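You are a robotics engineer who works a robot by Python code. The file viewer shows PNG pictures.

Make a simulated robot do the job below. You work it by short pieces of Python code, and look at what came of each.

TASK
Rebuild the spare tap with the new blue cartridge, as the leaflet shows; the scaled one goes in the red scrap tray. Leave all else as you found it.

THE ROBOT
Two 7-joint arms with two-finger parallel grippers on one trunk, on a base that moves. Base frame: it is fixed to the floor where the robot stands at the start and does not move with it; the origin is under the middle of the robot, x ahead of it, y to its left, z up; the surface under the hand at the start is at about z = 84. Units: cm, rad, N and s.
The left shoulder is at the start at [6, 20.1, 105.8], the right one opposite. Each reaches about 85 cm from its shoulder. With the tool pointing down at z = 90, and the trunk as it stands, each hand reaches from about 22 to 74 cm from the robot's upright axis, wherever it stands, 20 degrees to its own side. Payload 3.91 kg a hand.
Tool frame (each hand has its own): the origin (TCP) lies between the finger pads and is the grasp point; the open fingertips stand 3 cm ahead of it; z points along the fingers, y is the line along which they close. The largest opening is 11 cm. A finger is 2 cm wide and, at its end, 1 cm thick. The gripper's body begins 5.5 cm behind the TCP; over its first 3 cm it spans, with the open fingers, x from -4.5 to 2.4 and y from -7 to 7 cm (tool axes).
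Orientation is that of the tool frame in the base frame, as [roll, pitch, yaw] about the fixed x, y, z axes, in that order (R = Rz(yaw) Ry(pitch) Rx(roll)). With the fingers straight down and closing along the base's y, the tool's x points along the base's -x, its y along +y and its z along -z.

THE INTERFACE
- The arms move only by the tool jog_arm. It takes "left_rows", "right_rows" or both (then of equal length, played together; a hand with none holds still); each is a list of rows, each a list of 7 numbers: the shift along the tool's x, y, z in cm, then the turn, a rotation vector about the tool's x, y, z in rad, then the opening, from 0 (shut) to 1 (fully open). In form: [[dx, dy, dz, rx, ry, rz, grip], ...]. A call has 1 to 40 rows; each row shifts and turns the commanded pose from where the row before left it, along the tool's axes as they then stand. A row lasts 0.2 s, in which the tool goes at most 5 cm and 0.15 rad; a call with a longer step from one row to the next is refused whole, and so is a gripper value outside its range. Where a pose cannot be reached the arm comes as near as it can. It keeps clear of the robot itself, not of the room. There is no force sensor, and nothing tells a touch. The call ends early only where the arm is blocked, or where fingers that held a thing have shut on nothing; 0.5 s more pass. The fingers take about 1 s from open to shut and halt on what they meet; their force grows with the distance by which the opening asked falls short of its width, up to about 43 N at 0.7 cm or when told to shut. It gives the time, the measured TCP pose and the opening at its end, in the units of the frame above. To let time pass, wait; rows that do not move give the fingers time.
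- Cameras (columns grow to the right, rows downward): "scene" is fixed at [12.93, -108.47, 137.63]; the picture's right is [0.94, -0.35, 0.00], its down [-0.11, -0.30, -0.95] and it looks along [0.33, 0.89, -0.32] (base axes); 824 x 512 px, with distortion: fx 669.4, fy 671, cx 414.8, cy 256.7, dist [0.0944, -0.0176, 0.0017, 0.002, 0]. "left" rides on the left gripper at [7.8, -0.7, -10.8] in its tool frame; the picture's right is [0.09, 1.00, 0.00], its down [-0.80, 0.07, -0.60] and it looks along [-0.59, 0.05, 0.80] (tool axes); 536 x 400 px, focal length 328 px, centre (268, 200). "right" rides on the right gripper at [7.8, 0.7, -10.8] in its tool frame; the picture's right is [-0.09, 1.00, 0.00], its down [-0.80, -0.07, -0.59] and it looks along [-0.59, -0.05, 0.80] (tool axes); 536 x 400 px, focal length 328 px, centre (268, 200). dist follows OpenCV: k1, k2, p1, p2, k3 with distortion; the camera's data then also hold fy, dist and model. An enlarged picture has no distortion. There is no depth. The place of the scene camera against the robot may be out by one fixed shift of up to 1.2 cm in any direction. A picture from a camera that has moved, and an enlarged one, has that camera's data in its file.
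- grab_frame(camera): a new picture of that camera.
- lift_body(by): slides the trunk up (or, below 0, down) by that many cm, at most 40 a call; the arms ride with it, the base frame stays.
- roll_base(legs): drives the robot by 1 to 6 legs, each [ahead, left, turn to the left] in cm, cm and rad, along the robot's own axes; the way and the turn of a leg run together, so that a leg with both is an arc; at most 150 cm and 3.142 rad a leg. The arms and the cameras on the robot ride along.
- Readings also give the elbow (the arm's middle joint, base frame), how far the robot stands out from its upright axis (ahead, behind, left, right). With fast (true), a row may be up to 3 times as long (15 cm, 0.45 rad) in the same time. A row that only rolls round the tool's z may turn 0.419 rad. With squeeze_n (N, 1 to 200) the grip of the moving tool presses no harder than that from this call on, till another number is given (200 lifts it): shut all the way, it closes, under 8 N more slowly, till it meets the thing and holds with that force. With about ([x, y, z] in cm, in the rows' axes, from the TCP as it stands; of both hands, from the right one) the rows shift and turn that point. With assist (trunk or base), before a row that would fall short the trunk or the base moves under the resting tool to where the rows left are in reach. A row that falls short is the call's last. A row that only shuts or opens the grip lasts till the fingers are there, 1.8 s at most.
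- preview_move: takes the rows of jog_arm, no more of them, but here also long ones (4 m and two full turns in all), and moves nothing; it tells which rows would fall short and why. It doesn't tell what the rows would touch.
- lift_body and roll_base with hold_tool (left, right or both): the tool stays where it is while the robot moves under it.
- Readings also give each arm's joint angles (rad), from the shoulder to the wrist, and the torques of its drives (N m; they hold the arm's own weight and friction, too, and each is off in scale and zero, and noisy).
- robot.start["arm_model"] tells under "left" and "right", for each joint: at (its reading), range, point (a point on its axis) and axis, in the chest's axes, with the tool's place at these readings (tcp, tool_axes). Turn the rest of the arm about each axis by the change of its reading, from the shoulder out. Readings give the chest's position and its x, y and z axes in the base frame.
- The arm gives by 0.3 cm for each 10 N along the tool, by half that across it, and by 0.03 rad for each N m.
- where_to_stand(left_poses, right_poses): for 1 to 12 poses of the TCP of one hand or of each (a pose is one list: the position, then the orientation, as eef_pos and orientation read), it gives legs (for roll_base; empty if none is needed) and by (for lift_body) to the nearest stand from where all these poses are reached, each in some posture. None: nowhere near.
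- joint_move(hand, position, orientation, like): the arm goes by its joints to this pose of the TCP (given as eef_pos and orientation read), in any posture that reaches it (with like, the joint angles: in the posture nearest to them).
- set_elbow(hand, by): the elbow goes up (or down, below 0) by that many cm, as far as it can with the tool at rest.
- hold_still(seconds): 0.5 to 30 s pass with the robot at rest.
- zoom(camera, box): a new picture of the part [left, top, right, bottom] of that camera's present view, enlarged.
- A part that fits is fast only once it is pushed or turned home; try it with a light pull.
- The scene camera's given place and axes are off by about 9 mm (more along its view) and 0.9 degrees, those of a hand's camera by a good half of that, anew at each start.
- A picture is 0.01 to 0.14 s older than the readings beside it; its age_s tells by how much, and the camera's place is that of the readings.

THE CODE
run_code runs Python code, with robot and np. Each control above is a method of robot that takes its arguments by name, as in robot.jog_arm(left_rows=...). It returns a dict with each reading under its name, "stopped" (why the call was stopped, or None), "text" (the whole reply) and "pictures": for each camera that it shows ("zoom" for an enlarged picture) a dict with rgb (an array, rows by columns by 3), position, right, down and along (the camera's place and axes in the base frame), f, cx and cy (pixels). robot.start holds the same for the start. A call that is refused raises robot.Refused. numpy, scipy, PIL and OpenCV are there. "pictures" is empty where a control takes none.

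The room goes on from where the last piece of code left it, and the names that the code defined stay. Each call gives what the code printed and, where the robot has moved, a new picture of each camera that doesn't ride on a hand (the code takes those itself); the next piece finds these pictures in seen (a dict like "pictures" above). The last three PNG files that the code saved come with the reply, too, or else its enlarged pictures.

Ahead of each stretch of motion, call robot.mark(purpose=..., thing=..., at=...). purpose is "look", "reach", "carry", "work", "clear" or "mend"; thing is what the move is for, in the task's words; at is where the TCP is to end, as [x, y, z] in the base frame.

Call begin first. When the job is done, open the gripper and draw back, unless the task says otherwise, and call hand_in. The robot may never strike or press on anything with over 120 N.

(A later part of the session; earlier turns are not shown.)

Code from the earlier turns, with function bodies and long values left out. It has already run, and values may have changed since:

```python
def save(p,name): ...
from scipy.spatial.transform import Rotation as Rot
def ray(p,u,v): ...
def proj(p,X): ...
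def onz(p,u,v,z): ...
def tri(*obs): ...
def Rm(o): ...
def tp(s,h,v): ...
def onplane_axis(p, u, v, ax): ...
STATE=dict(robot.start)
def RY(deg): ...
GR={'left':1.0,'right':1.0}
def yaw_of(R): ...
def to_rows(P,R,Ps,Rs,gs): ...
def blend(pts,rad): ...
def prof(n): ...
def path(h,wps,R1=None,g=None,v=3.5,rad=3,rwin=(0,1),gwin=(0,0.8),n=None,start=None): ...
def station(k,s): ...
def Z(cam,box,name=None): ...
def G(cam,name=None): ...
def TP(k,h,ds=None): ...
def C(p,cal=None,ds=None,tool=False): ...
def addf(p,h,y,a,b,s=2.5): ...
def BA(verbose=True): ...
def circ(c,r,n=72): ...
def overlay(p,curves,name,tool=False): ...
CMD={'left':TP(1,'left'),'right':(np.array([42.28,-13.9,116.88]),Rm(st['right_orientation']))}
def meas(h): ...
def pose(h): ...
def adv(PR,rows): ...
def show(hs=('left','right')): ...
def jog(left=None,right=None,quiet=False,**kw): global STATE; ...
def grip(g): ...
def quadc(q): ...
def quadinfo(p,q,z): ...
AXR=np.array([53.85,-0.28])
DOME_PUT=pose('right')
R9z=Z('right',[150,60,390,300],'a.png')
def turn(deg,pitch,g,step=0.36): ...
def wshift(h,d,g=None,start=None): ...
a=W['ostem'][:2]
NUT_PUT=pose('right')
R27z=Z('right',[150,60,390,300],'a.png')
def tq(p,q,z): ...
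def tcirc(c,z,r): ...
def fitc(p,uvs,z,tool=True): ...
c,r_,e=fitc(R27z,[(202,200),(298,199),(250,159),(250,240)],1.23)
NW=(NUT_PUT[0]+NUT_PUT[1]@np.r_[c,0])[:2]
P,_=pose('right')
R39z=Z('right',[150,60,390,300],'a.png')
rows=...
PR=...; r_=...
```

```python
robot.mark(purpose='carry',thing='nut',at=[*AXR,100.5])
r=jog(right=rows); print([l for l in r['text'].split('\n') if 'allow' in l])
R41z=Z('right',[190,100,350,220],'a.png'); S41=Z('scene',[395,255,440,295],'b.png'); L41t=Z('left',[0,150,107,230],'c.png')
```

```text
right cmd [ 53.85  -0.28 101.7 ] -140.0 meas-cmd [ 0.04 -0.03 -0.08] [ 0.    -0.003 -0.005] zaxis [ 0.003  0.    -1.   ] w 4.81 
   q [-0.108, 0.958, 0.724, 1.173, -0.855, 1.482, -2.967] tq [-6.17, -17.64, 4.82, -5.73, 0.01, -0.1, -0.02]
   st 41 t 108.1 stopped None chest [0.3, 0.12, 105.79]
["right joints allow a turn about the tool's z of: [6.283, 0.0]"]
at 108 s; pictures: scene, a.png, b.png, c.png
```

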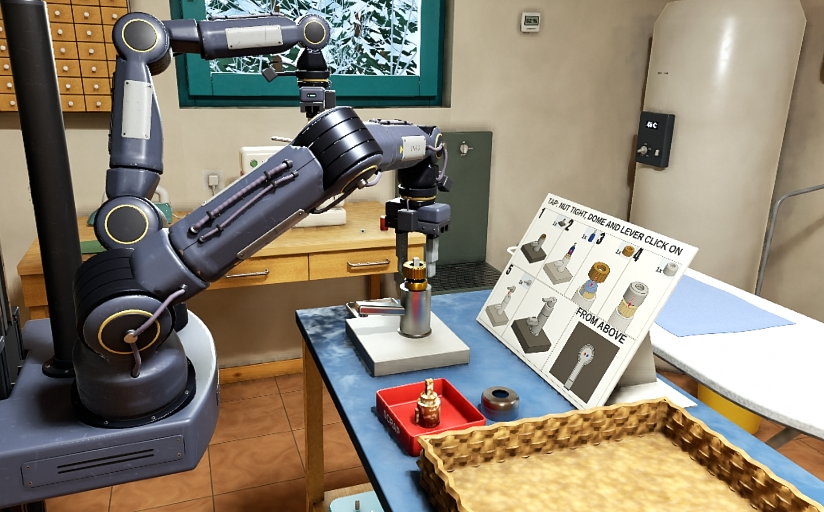

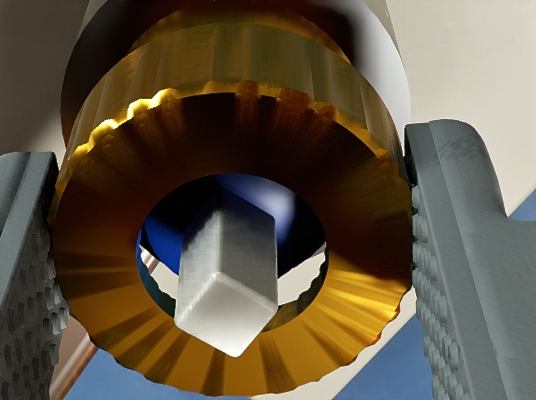

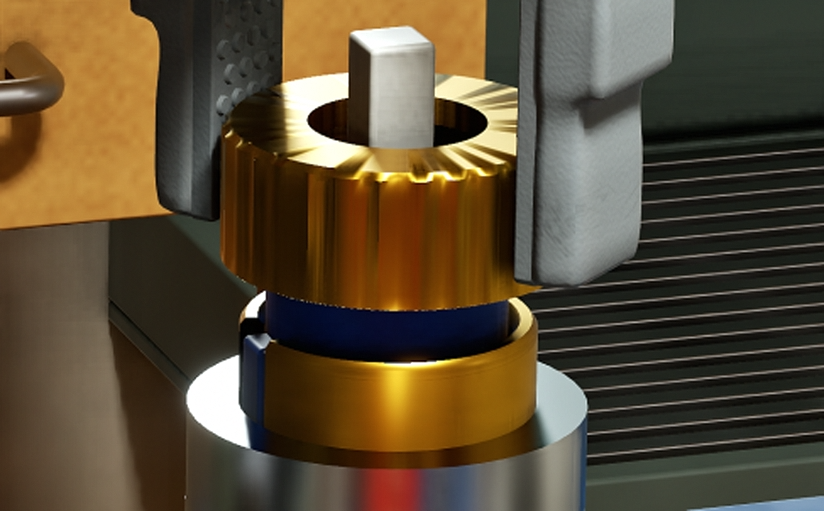

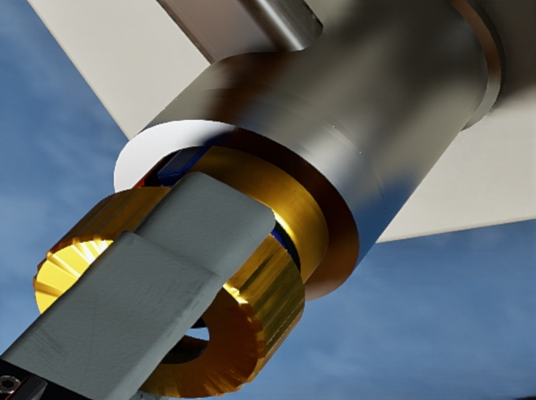

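```python
print([onplane_axis(S41,*uv,a) for uv in[(307,122),(488,123),(348,33),(435,41),(239,322),(538,324),(220,250)]])
P,R=pose('right')
for zt in(1.3,):
    h,r_,e=fitc(R41z,[(137,255),(328,248),(231,173),(180,316),(290,320)],zt); print('hole',h,r_,e)
    c=tq(R41z,[(174,321),(220,272),(279,310),(234,358)],zt-1.38)
    print('stem-hole world',R@np.r_[c[:2]-h,0])
    print('body',fitc(R41z,[(61,115),(412,100),(83,28),(385,25),(65,72),(404,60)],zt+4.15))
```

```text
[(-1.21, 100.39), (1.38, 100.43), (-0.65, 101.73), (0.6, 101.64), (-2.14, 97.35), (2.16, 97.41), (-2.42, 98.44)]
hole [0.071 0.016] 1.253 [ 0.026 -0.009 -0.006 -0.035  0.024]
tool c [ 0.111 -0.048 -0.08 ] len [0.918 0.895 0.922 0.925] ang [  43.801  133.023 -138.066  -46.722]
stem-hole world [-0.01   0.075 -0.   ]
body (array([-0.026, -0.008]), 2.854, array([-0.003,  0.   ,  0.005, -0.009, -0.001,  0.008]))
at 108 s; pictures: none, as the robot has not moved
```

```python
jog(right=wshift('right',[-0.1,-0.01,-0.25])+[[0,0,d,0,0,0,0] for d in(0.25,0.25,0.25,0.25,0.2)])
R42z=Z('right',[190,100,350,220],'a.png'); S42n=Z('scene',[395,260,440,300],'b.png')
```

```text
right cmd [ 53.75  -0.29 100.25] -140.0 meas-cmd [ 0.07 -0.11  0.34] [ 0.001 -0.003 -0.006] zaxis [ 0.003  0.001 -1.   ] w 4.81 
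   q [-0.099, 0.965, 0.717, 1.197, -0.862, 1.454, -2.955] tq [-6.16, -13.84, 3.82, -3.3, 0.56, 0.2, -0.07]
   st 42 t 109.4 stopped None chest [0.3, 0.11, 105.81]
at 109 s; pictures: scene, a.png, b.png
```

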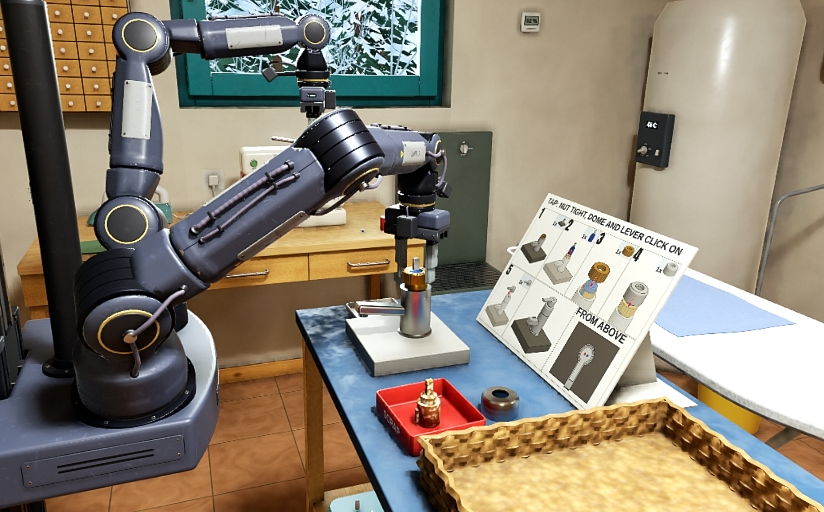

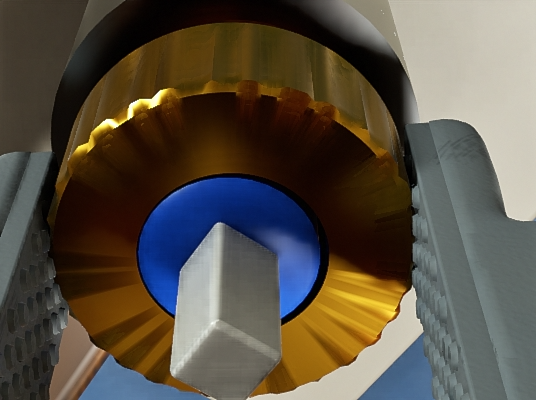

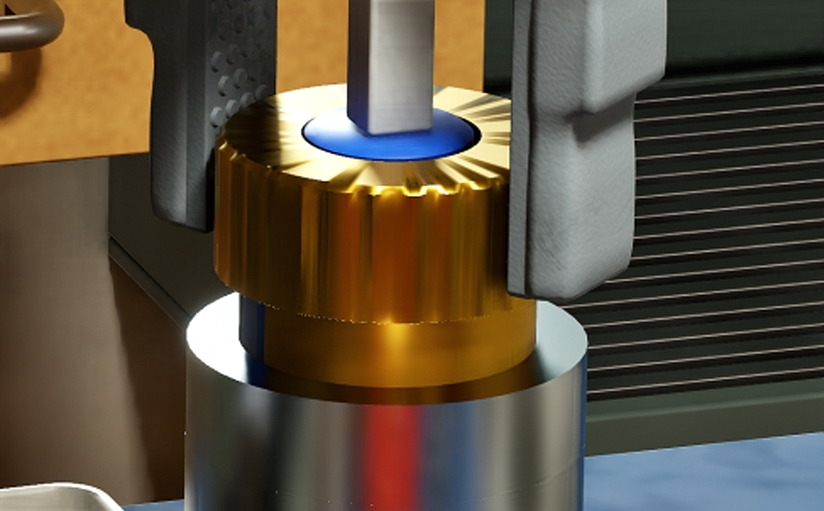

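```python
for d in(-370,-380,-390): print(d,robot.preview_move(right_rows=turn(d,0.15,0))['text'])
robot.mark(purpose='work',thing='nut',at=[*AXR,99.9])
rows=turn(-375,0.15,0)
r=jog(right=rows); print([l for l in r['text'].split('\n') if 'allow' in l])
R43z=Z('right',[190,100,350,220],'a.png'); S43n=Z('scene',[395,260,440,300],'b.png')
```

```text
-370 every row is in reach
-380 every row is in reach
-390 every row is in reach
right cmd [ 53.75   -0.29  100.094] -155.0 meas-cmd [ 0.12  -0.07   0.236] [ 0.    -0.002 -0.   ] zaxis [ 0.002  0.    -1.   ] w 4.81 
   q [-0.812, 0.955, -0.674, 1.203, 0.216, 1.237, 2.969] tq [-4.46, -13.3, -1.14, -4.43, -0.01, 0.74, 0.01]
   st 43 t 114.2 stopped None chest [0.21, 0.04, 105.84]
["right joints allow a turn about the tool's z of: [0.349, -6.283]"]
at 114 s; pictures: scene, a.png, b.png
```

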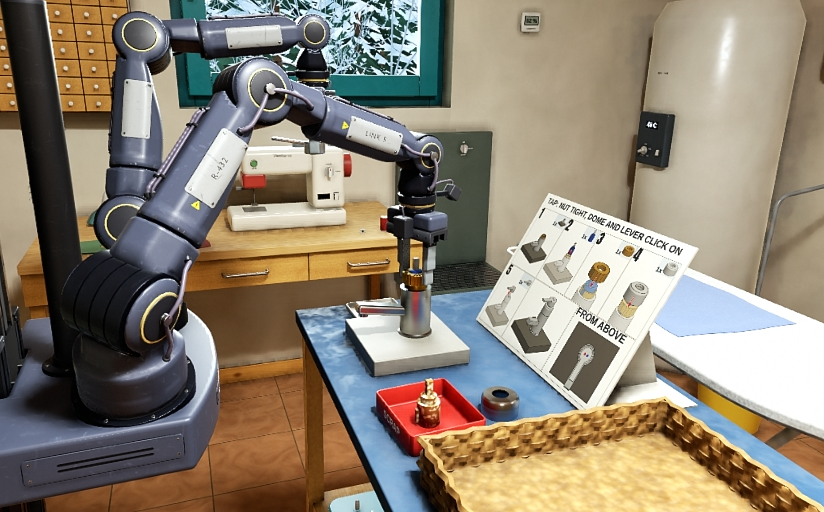

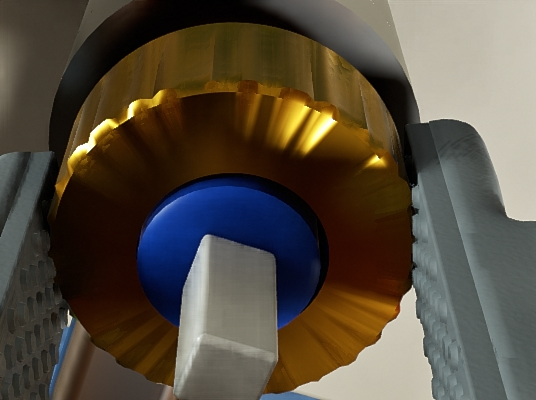

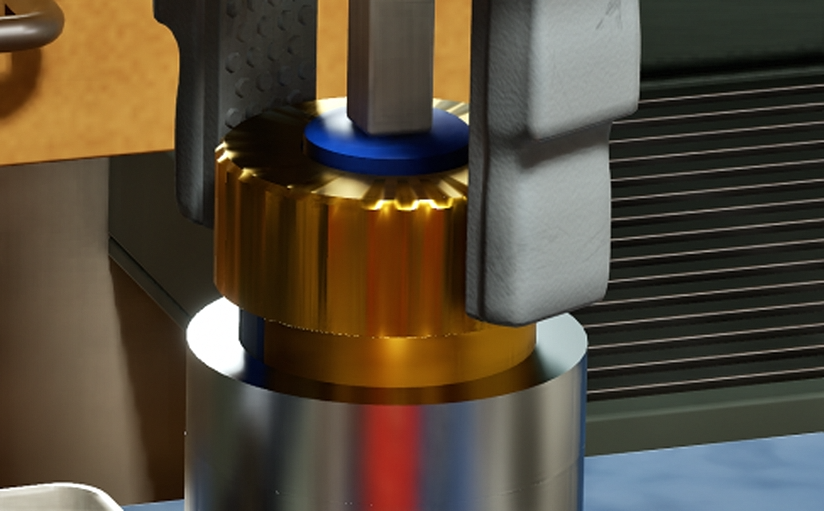

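```python
rows=wshift('right',[0.04,0,0.08],g=0.3)+grip(0.58)+turn(370,0.0,0.58,step=0.41)+grip(0)
print(len(rows),robot.preview_move(right_rows=rows)['text'])
jog(right=rows)
R44z=Z('right',[190,100,350,220],'a.png')
jog(right=turn(-370,0.2,0))
R45z=Z('right',[190,100,350,220],'b.png'); S45n=Z('scene',[395,260,440,300],'c.png')
```

```text
22 every row is in reach
right cmd [ 53.79   -0.29  100.174] -145.0 meas-cmd [-0.08  -0.06   0.066] [-0.    -0.003 -0.005] zaxis [ 0.003 -0.    -1.   ] w 4.96 
   q [-0.138, 0.939, 0.62, 1.211, -0.792, 1.403, -2.899] tq [-6.05, -16.06, 3.8, -4.85, 0.11, 0.03, -0.05]
   st 44 t 120.1 stopped None chest [0.24, 0.07, 105.89]
right cmd [53.79  -0.29  99.968] -155.0 meas-cmd [-0.11   0.    -0.078] [-0.003  0.001 -0.009] zaxis [-0.001 -0.003 -1.   ] w 4.94 
   q [-0.834, 0.974, -0.724, 1.204, 0.264, 1.243, 2.948] tq [-5.27, -15.07, -1.14, -7.36, 0.23, -0.7, 0.0]
   st 45 t 124.7 stopped None chest [0.08, -0.0, 105.77]
at 125 s; pictures: scene, a.png, b.png, c.png
```

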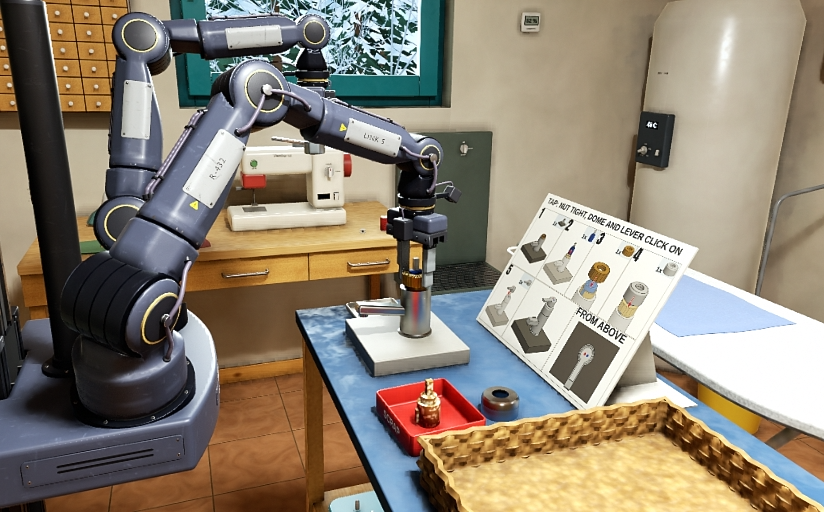

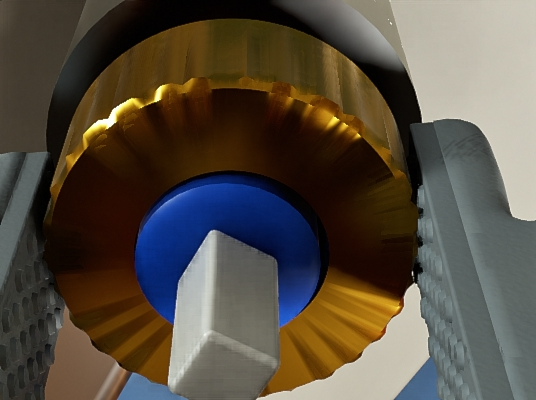

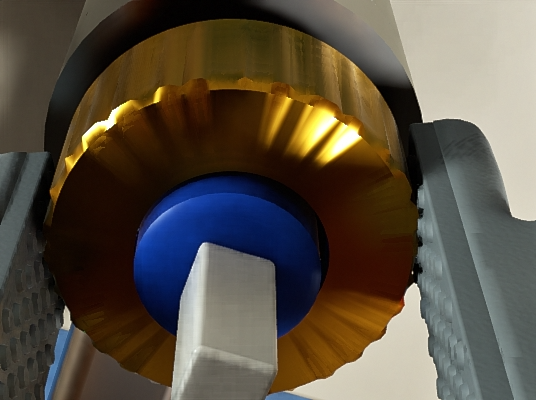

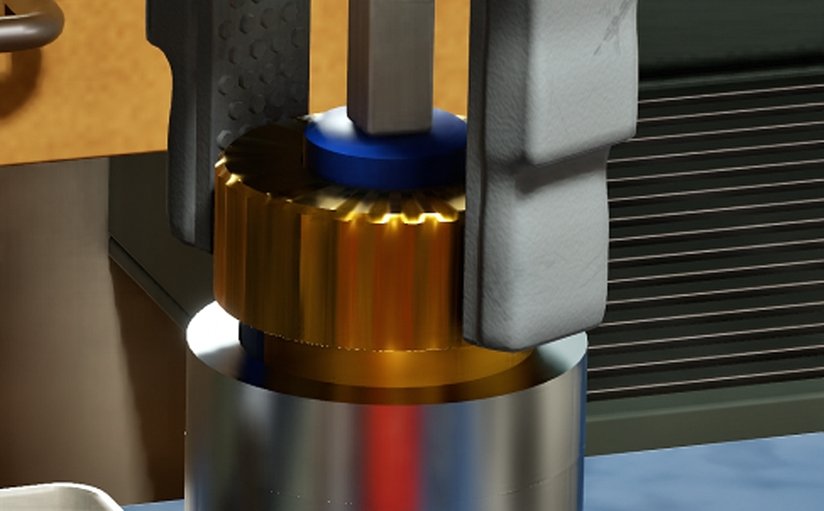

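```python
rows=grip(0.58)+turn(370,0.0,0.58,step=0.41)+grip(0)
rows[1][:3]=wshift('right',[0.03,0,0])[0][:3]
jog(right=rows)
R46z=Z('right',[190,100,350,220],'a.png')
jog(right=turn(-322,0.2,0))
R47z=Z('right',[190,100,350,220],'b.png'); S47n=Z('scene',[395,260,440,300],'c.png')
```

```text
right cmd [53.82  -0.29  99.968] -145.0 meas-cmd [-0.11   0.02  -0.078] [-0.007 -0.003 -0.004] zaxis [ 0.003 -0.007 -1.   ] w 4.96 
   q [-0.145, 0.939, 0.607, 1.208, -0.789, 1.401, -2.902] tq [-5.62, -16.18, 3.88, -4.82, 0.19, -0.04, -0.03]
   st 46 t 130.6 stopped None chest [0.34, 0.12, 105.8]
right cmd [53.82  -0.29  99.789] -107.0 meas-cmd [-0.09  -0.07   0.041] [-0.002 -0.003 -0.013] zaxis [ 0.003 -0.002 -1.   ] w 4.96 
   q [-0.764, 0.93, -0.571, 1.211, 0.127, 1.216, 2.196] tq [-6.42, -14.86, 0.77, -6.68, 0.81, 0.08, 0.02]
   st 47 t 134.8 stopped None chest [0.34, 0.13, 105.8]
at 135 s; pictures: scene, a.png, b.png, c.png
```

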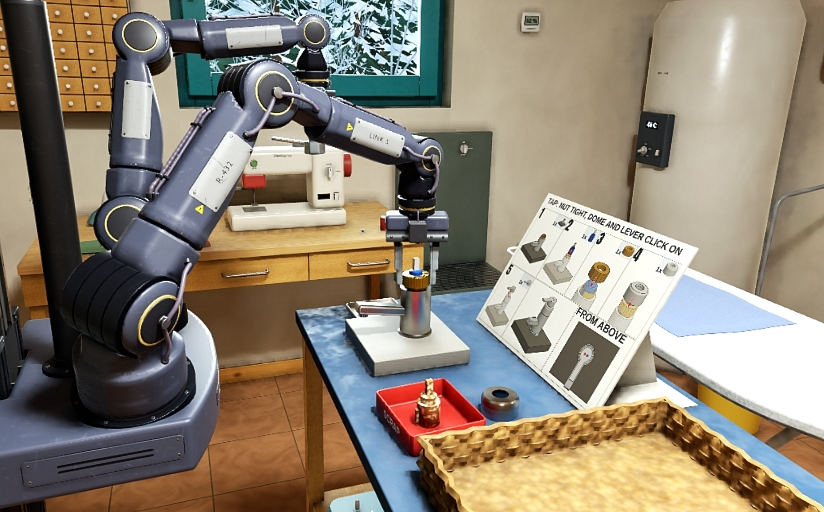

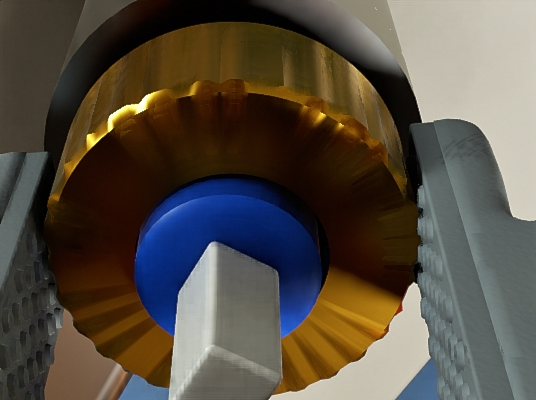

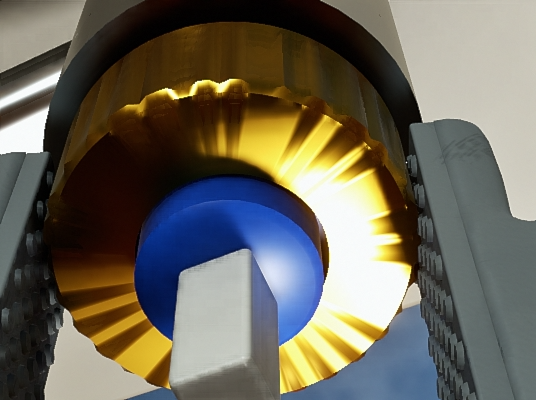

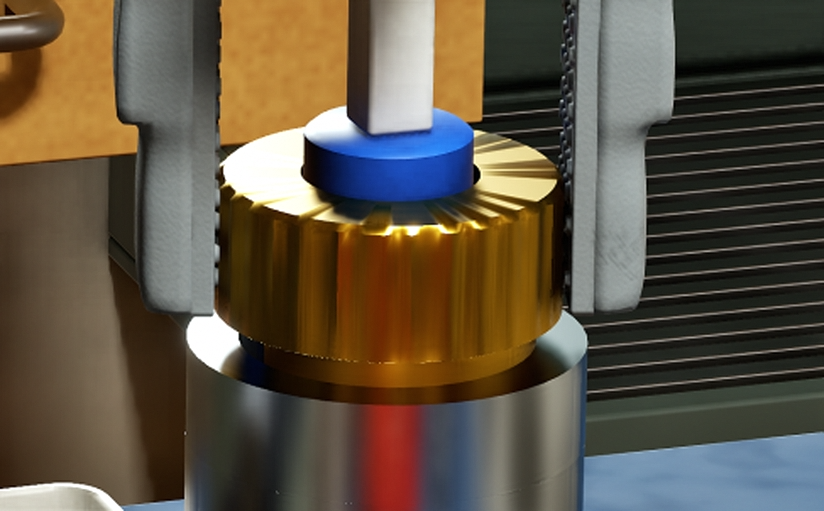

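```python
tot=0
for d in [9]+[3]*12:
    jog(right=[[0,0,0,0,0,float(np.radians(d)),0]],quiet=True); tot+=d
    tq7=STATE['right_joint torques'][6]
    print(tot,tq7,Rot.from_matrix(meas('right')[1]@CMD['right'][1].T).as_rotvec(),STATE['right_grip_width'])
    if abs(tq7)>0.7 or STATE['stopped']: break
R48z=Z('right',[190,100,350,220],'a.png'); S48n=Z('scene',[395,260,440,300],'b.png'); S48=Z('scene',[335,240,480,380],'c.png')
```

```text
9 0.02 [-0.001 -0.002 -0.011] 4.96
12 0.0 [-0.002 -0.005 -0.008] 4.96
15 0.04 [-0.004 -0.002 -0.004] 4.96
18 0.12 [ 0.002 -0.003 -0.002] 4.96
21 0.13 [-0.002 -0.002  0.002] 4.96
24 0.26 [-0.004 -0.003  0.002] 4.96
27 0.52 [-0.004  0.     0.014] 4.96
30 0.74 [-0.004 -0.001  0.023] 4.96
at 139 s; pictures: scene, a.png, b.png, c.png
```

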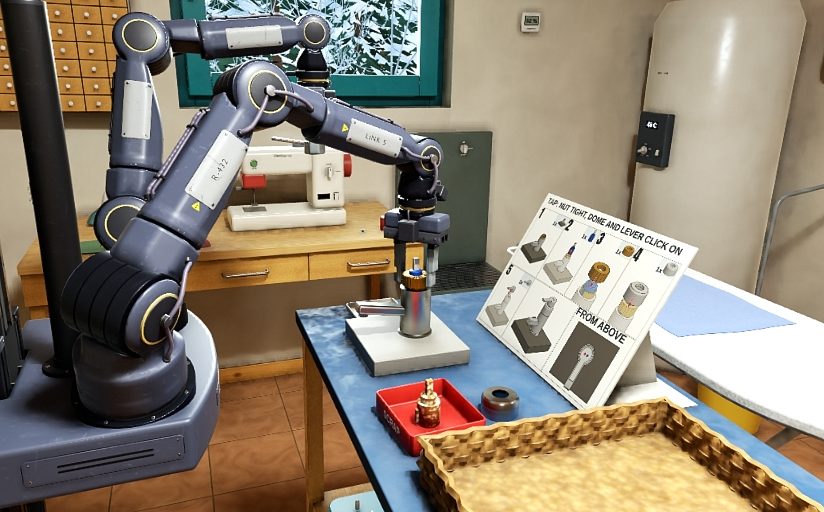

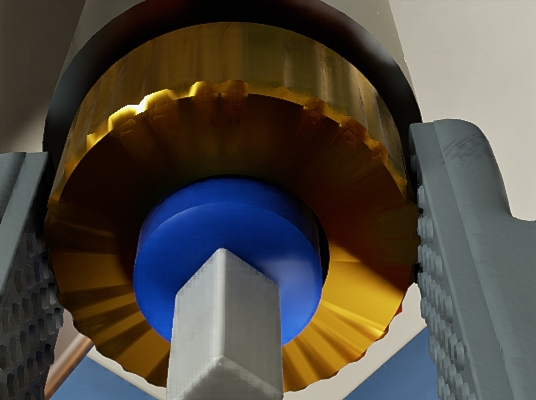

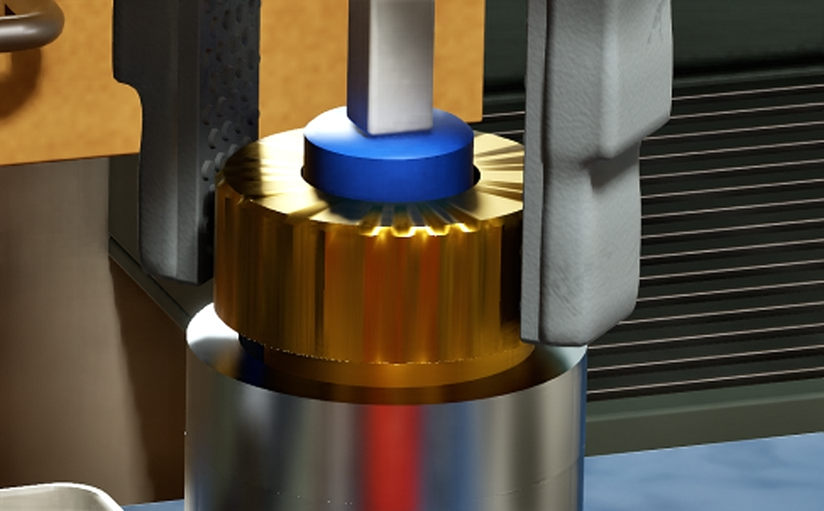

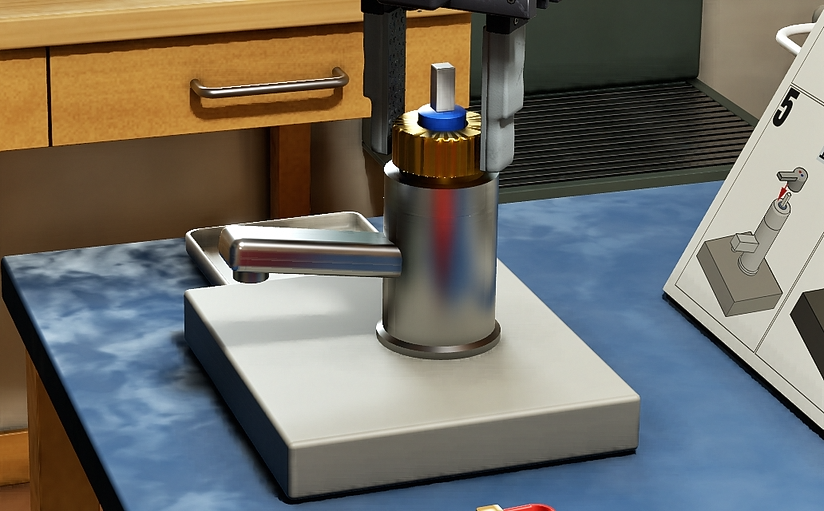

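```python
jog(right=[[0,0,0,0,0,float(np.radians(2.5)),0]]*2)
R49z=Z('right',[190,100,350,220],'a.png'); S49n=Z('scene',[395,260,440,300],'b.png'); S49=Z('scene',[335,240,480,380],'c.png')
c,r_,e=fitc(R9z,[(200,225),(305,224),(252,181),(252,267)],0.05); print(c,r_,e)
DW=(DOME_PUT[0]+DOME_PUT[1]@np.r_[c,0])[:2]; print(DW)
```

```text
right cmd [53.82  -0.29  99.789] -142.0 meas-cmd [0.06  0.05  0.011] [ 0.    -0.005  0.013] zaxis [ 0.005  0.    -1.   ] w 5.0 
   q [-0.824, 0.967, -0.7, 1.211, 0.244, 1.227, 2.709] tq [-4.8, -14.82, -1.26, -6.25, 0.43, 0.48, 0.58]
   st 56 t 139.3 stopped None chest [0.34, 0.15, 105.8]
[-0.05  0.06] 1.301 [-0.006 -0.006  0.006  0.006]
[ 58.05 -26.94]
at 139 s; pictures: scene, a.png, b.png, c.png
```

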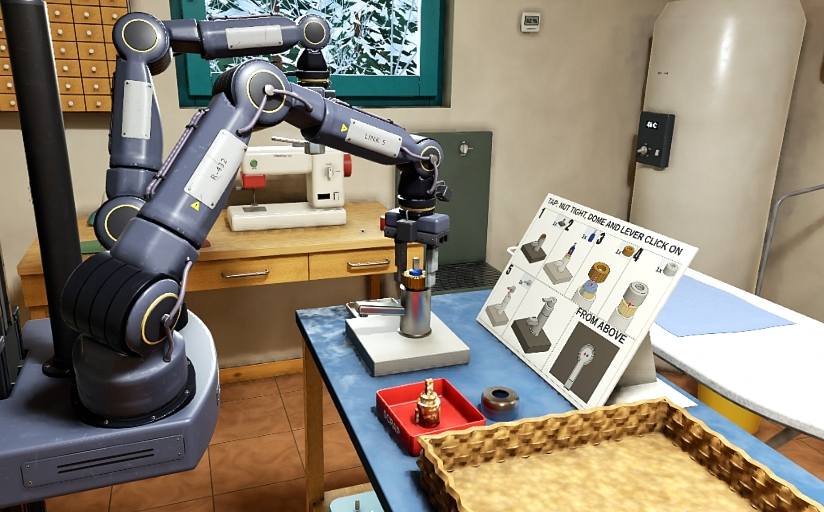

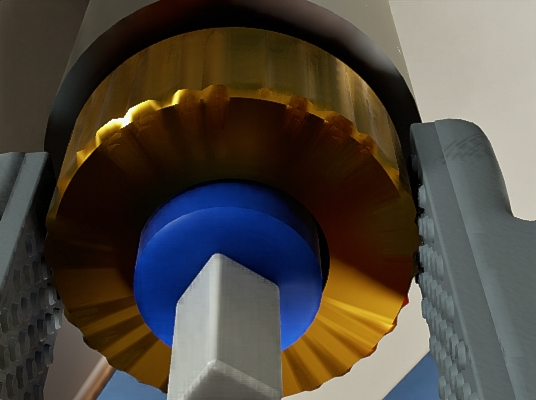

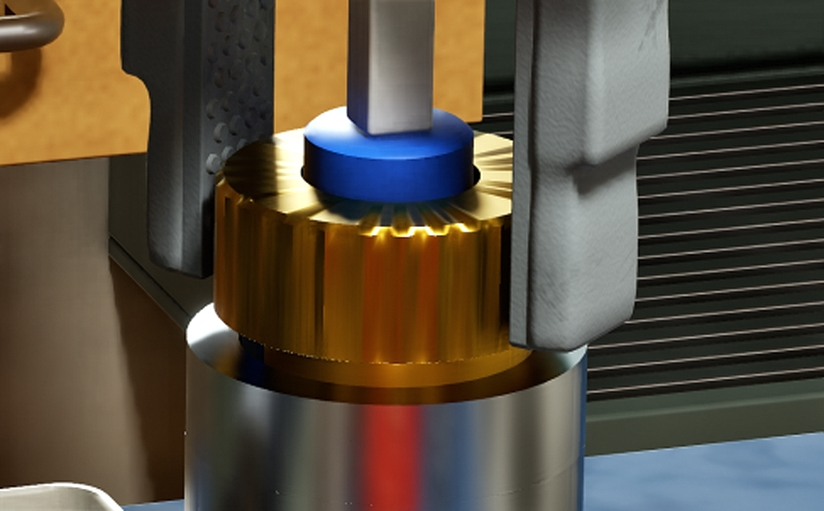

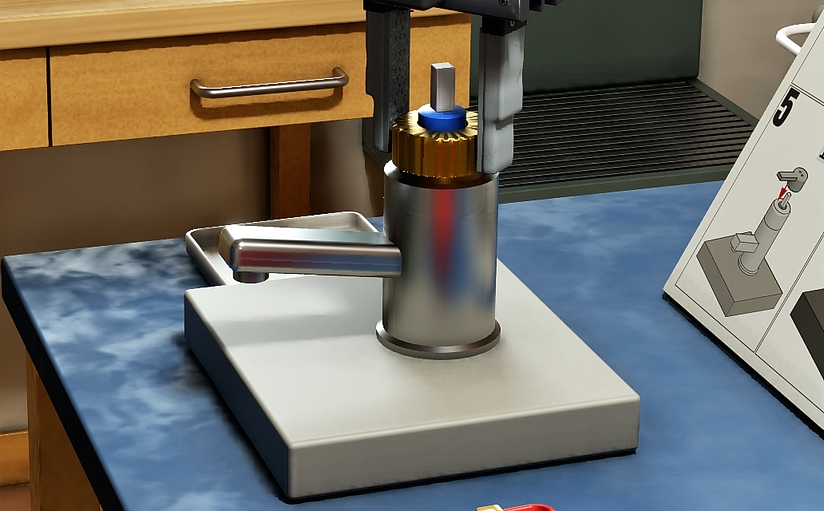

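```python
P,_=pose('right')
robot.mark(purpose='reach',thing='dome',at=[*DW,87.3])
GR['right']=0.68
rows=grip(0.68)+path('right',[[P[0],P[1],108.5],[*DW,108.5],[*DW,87.3]],RY(0),rad=[3,12],v=4,rwin=(0.05,0.88))
print(len(rows),robot.preview_move(right_rows=rows)['text'])
jog(right=rows)
R57z=Z('right',[150,60,390,300],'a.png'); S57n=Z('scene',[395,260,440,300],'b.png'); L57t=Z('left',[0,150,107,230],'c.png')
```

```text
25 every row is in reach
right cmd [ 58.05 -26.94  87.3 ] -0.0 meas-cmd [-0.19  0.11 -0.01] [ 0.001 -0.007 -0.002] zaxis [ 0.007  0.001 -1.   ] w 7.47 
   q [-0.031, 0.887, -0.243, 1.288, -0.197, 0.939, -0.005] tq [-6.3, -17.07, 0.97, -5.93, 0.02, -0.2, 0.02]
   st 57 t 145.9 stopped None chest [0.35, 0.07, 105.79]
at 146 s; pictures: scene, a.png, b.png, c.png
```

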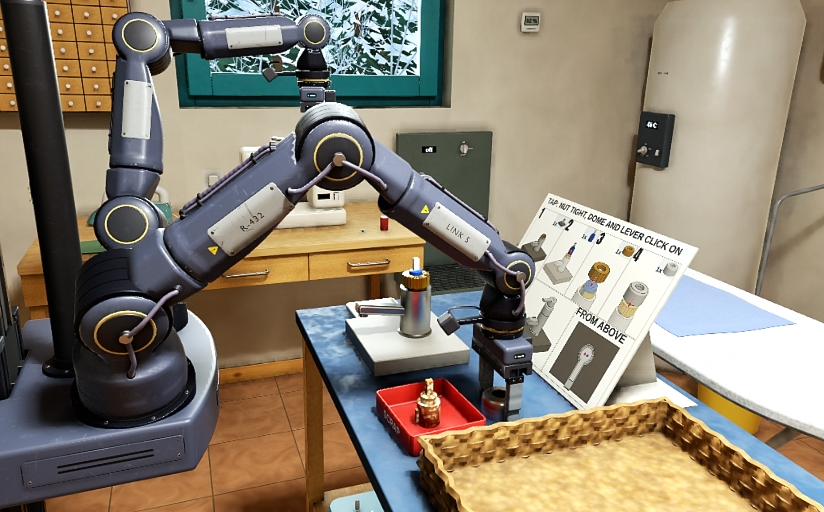

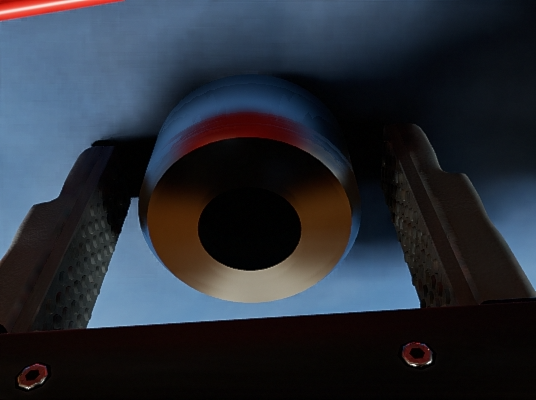

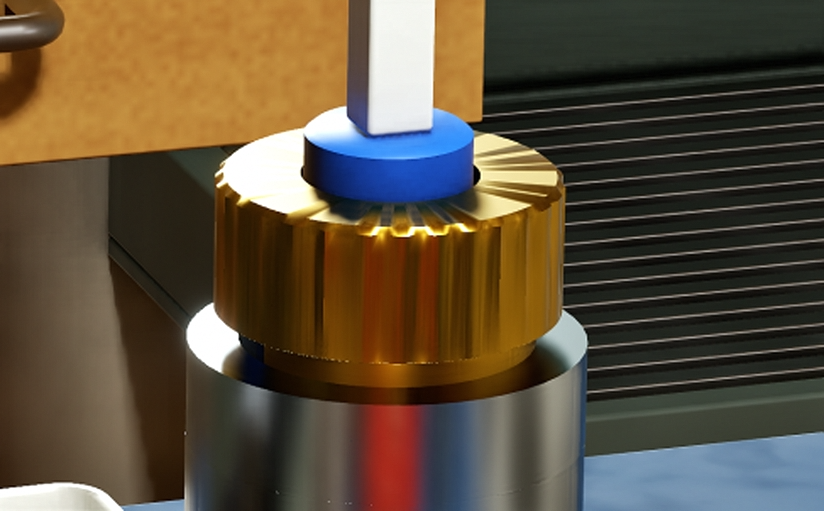

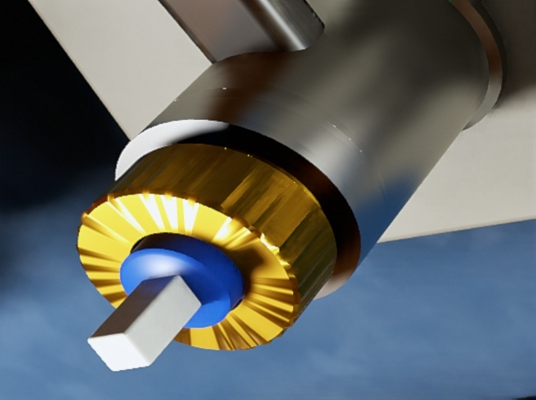

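```python
c,r_,e=fitc(R57z,[(198,230),(301,229),(249,187),(249,270)],0.15); print(c,r_,e)
jog(right=grip(0))
T=AXR+np.array([c[0],0])+[-0.02,0]
rows=path('right',[[*DW,109.5],[*T,109.5],[*T,105.5]],RY(0),rad=[12,3],v=4)+[[0,0,d,0,0,0,0] for d in(0.8,0.9,0.8,0.5)]
print(T,len(rows),robot.preview_move(right_rows=rows)['text'])
if STATE['right_grip_width']>5.2:
    robot.mark(purpose='carry',thing='dome',at=[*T,99.5])
    jog(right=rows)
R59z=Z('right',[150,60,390,300],'a.png'); S59=Z('scene',[385,235,450,305],'b.png'); L59t=Z('left',[0,150,107,230],'c.png')
```

```text
[-0.249 -0.037] 1.289 [ 0.001  0.001 -0.001 -0.001]
right cmd [ 58.05 -26.94  87.3 ] -0.0 meas-cmd [-0.17  0.12 -0.04] [-0.001 -0.004 -0.003] zaxis [ 0.004 -0.001 -1.   ] w 5.49 
   q [-0.03, 0.89, -0.243, 1.285, -0.197, 0.944, -0.005] tq [-6.58, -18.16, 0.91, -6.22, -0.01, -0.03, 0.02]
   st 58 t 147.2 stopped None chest [0.34, 0.07, 105.79]
[53.581 -0.28 ] 19 every row is in reach
right cmd [ 53.581  -0.28  102.5  ] -0.0 meas-cmd [-0.111  0.12  -0.06 ] [-0.001 -0.002 -0.003] zaxis [ 0.002 -0.001 -1.   ] w 5.49 
   q [-0.572, 0.838, -0.171, 1.178, -0.195, 1.288, 0.52] tq [-5.35, -16.79, 1.22, -7.04, -0.03, -0.17, -0.05]
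   st 59 t 152.1 stopped None chest [0.33, 0.14, 105.79]
at 152 s; pictures: scene, a.png, b.png, c.png
```

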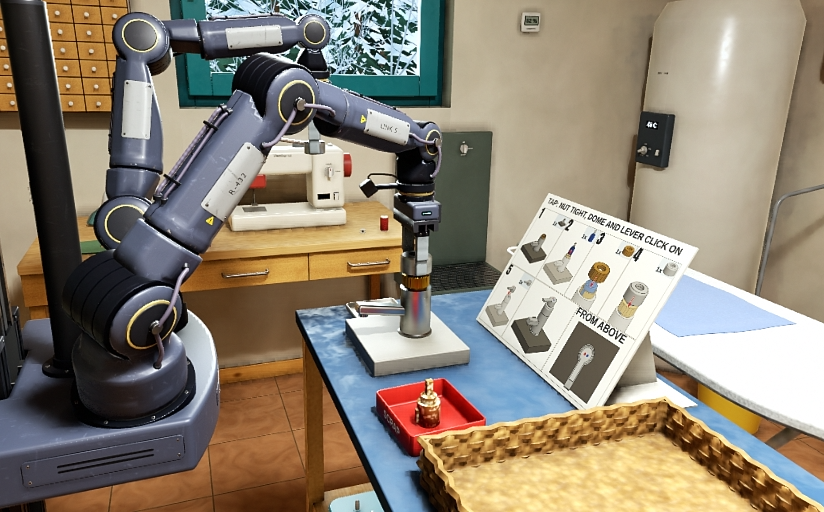

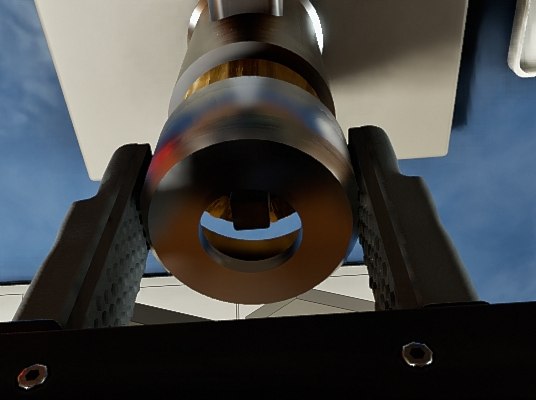

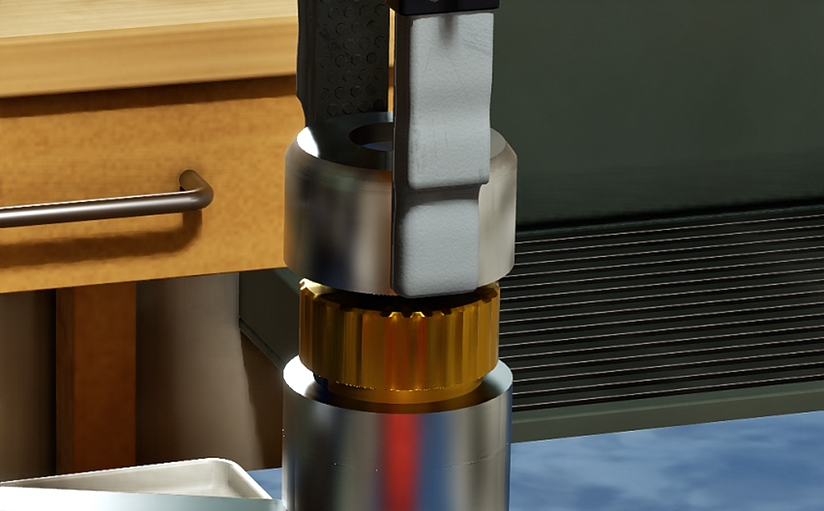

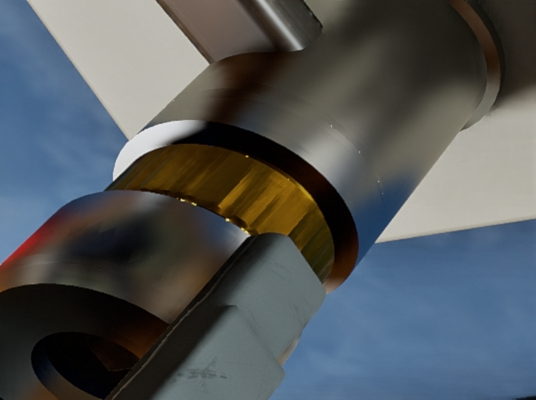

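```python
print([onplane_axis(S59,*uv,a) for uv in[(283,260),(515,262),(282.5,374),(513,376),(299,353),(499,355)]])
print(fitc(R59z,[(199,231),(303,230),(251,188),(251,272)],0.15))
R59s=Z('right',[215,160,315,235],'a.png')
print([onz(C(R59z,tool=True),u,v,0.75) for u,v in[(234,230),(270,228)]], fitc(R59z,[(169,108),(334,108),(248,42),(190,66),(315,68)],6.25))
```

```text
[(-2.92, 99.19), (2.9, 99.26), (-2.9, 96.16), (2.93, 96.23), (-2.49, 96.73), (2.56, 96.78)]
(array([-0.301, -0.004]), 1.306, array([-0.002, -0.002,  0.002,  0.002]))
[array([-0.624, -0.497,  0.75 ]), array([-0.642,  0.455,  0.75 ])] (array([-0.282, -0.06 ]), 2.83, array([ 0.002, -0.01 , -0.014,  0.003,  0.019]))
at 152 s; pictures: a.png
```

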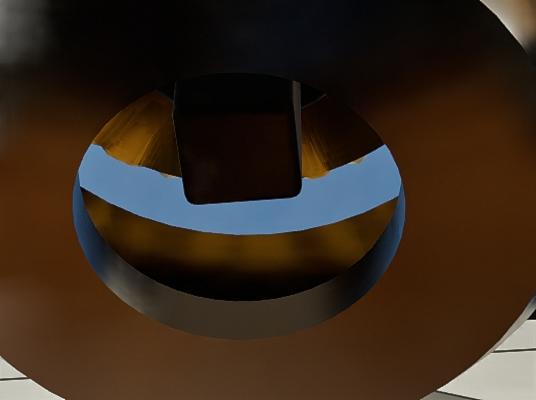

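```python
robot.mark(purpose='work',thing='dome',at=[*T,99.4])
jog(right=wshift('right',[0.01,-0.03,-0.4])+[[0,0,d,0,0,0,0] for d in(0.4,0.5,0.5,0.5,0.4,0.35,0.3,0.25,0.2)])
R60z=Z('right',[150,60,390,300],'a.png'); S60=Z('scene',[370,235,460,315],'b.png'); L60t=Z('left',[0,150,107,230],'c.png')
```

```text
right cmd [53.591 -0.31  98.7  ] -0.0 meas-cmd [-0.121  0.01   0.71 ] [-0.001 -0.006 -0.003] zaxis [ 0.006 -0.001 -1.   ] w 5.49 
   q [-0.557, 0.867, -0.173, 1.227, -0.199, 1.206, 0.522] tq [-3.23, -8.65, 1.1, -3.48, 0.19, -0.43, -0.07]
   st 60 t 154.2 stopped None chest [0.19, 0.11, 105.76]
at 154 s; pictures: scene, a.png, b.png, c.png
```

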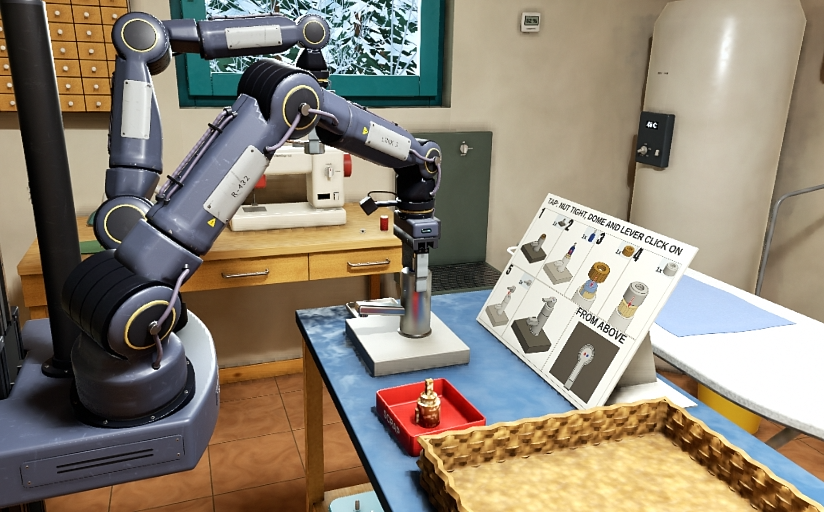

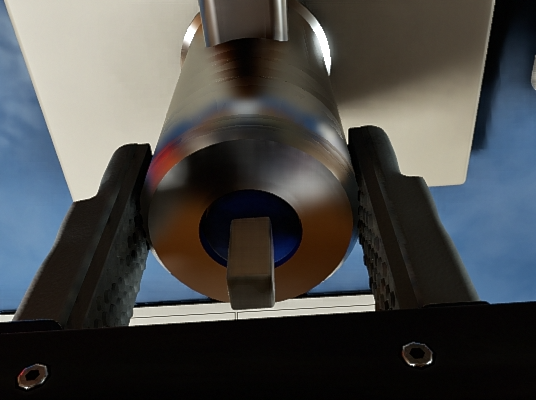

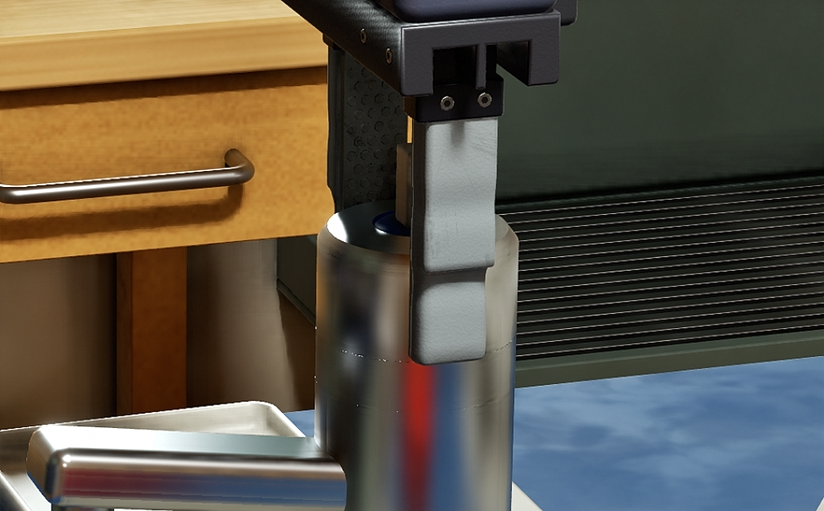

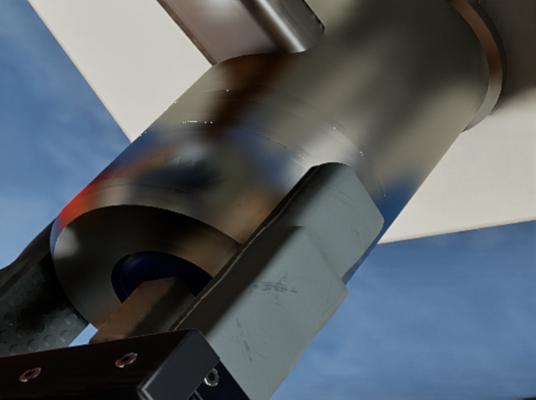

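```python
S60n=Z('scene',[395,260,440,300],'a.png')
jog(right=[[0,0,-d,0,0,0,0] for d in(0.45,0.33,0.18)])
S61n=Z('scene',[395,260,440,300],'b.png')
```

```text
right cmd [53.591 -0.31  99.66 ] -0.0 meas-cmd [-0.111  0.01  -0.25 ] [-0.001 -0.004 -0.003] zaxis [ 0.004 -0.001 -1.   ] w 5.49 
   q [-0.559, 0.866, -0.175, 1.229, -0.199, 1.208, 0.522] tq [-6.03, -18.37, 1.32, -7.71, 0.09, -0.05, -0.02]
   st 61 t 154.9 stopped None chest [0.24, 0.14, 105.59]
at 155 s; pictures: scene, a.png, b.png
```

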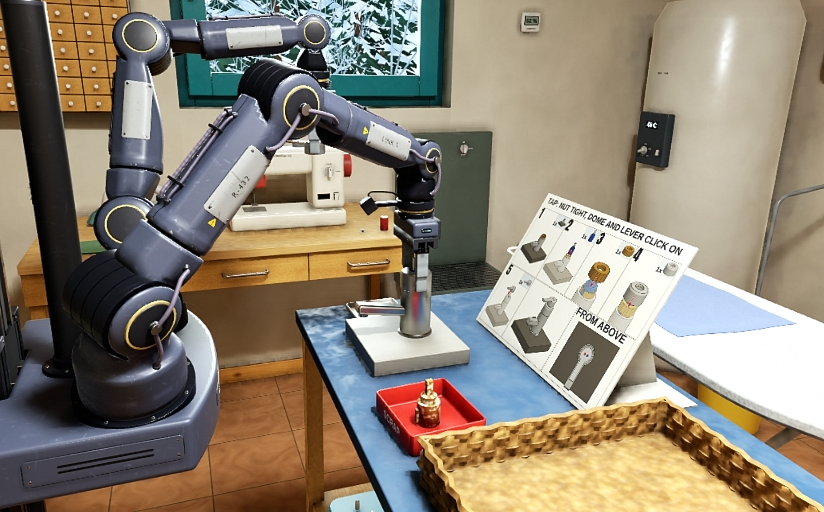

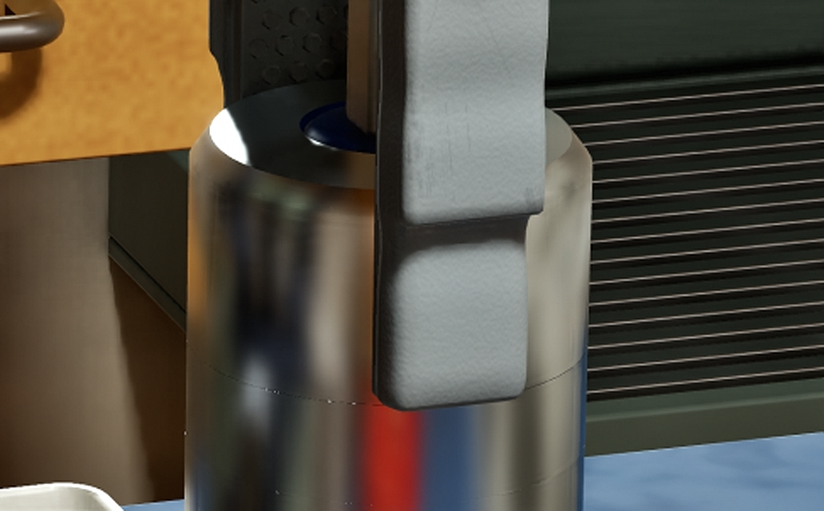

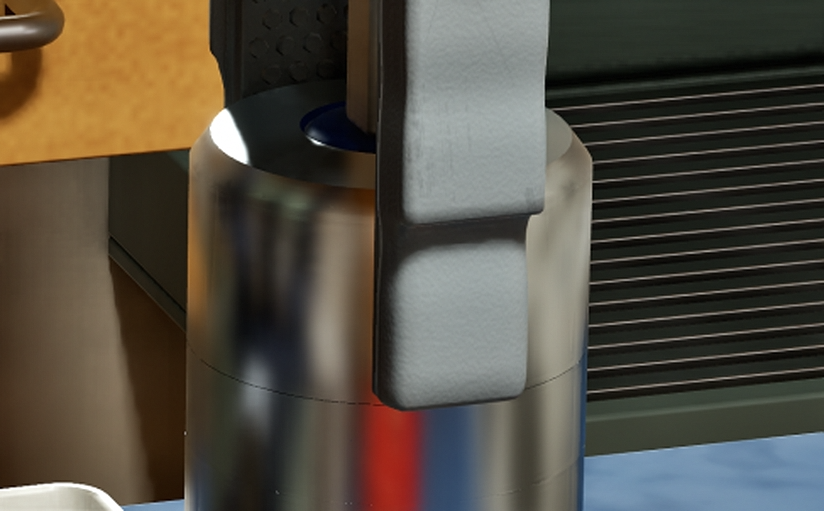

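```python
jog(right=[[0,0,-0.09,0,0,0,0]])
S62n=Z('scene',[395,260,440,300],'b.png')
```

```text
right cmd [53.591 -0.31  99.75 ] -0.0 meas-cmd [-0.111  0.01  -0.34 ] [-0.001 -0.002 -0.003] zaxis [ 0.002 -0.001 -1.   ] w 5.49 
   q [-0.559, 0.866, -0.175, 1.229, -0.199, 1.208, 0.522] tq [-5.48, -19.57, 1.35, -9.34, -0.09, -0.41, -0.08]
   st 62 t 155.2 stopped None chest [0.25, 0.15, 105.6]
at 155 s; pictures: scene, b.png
```

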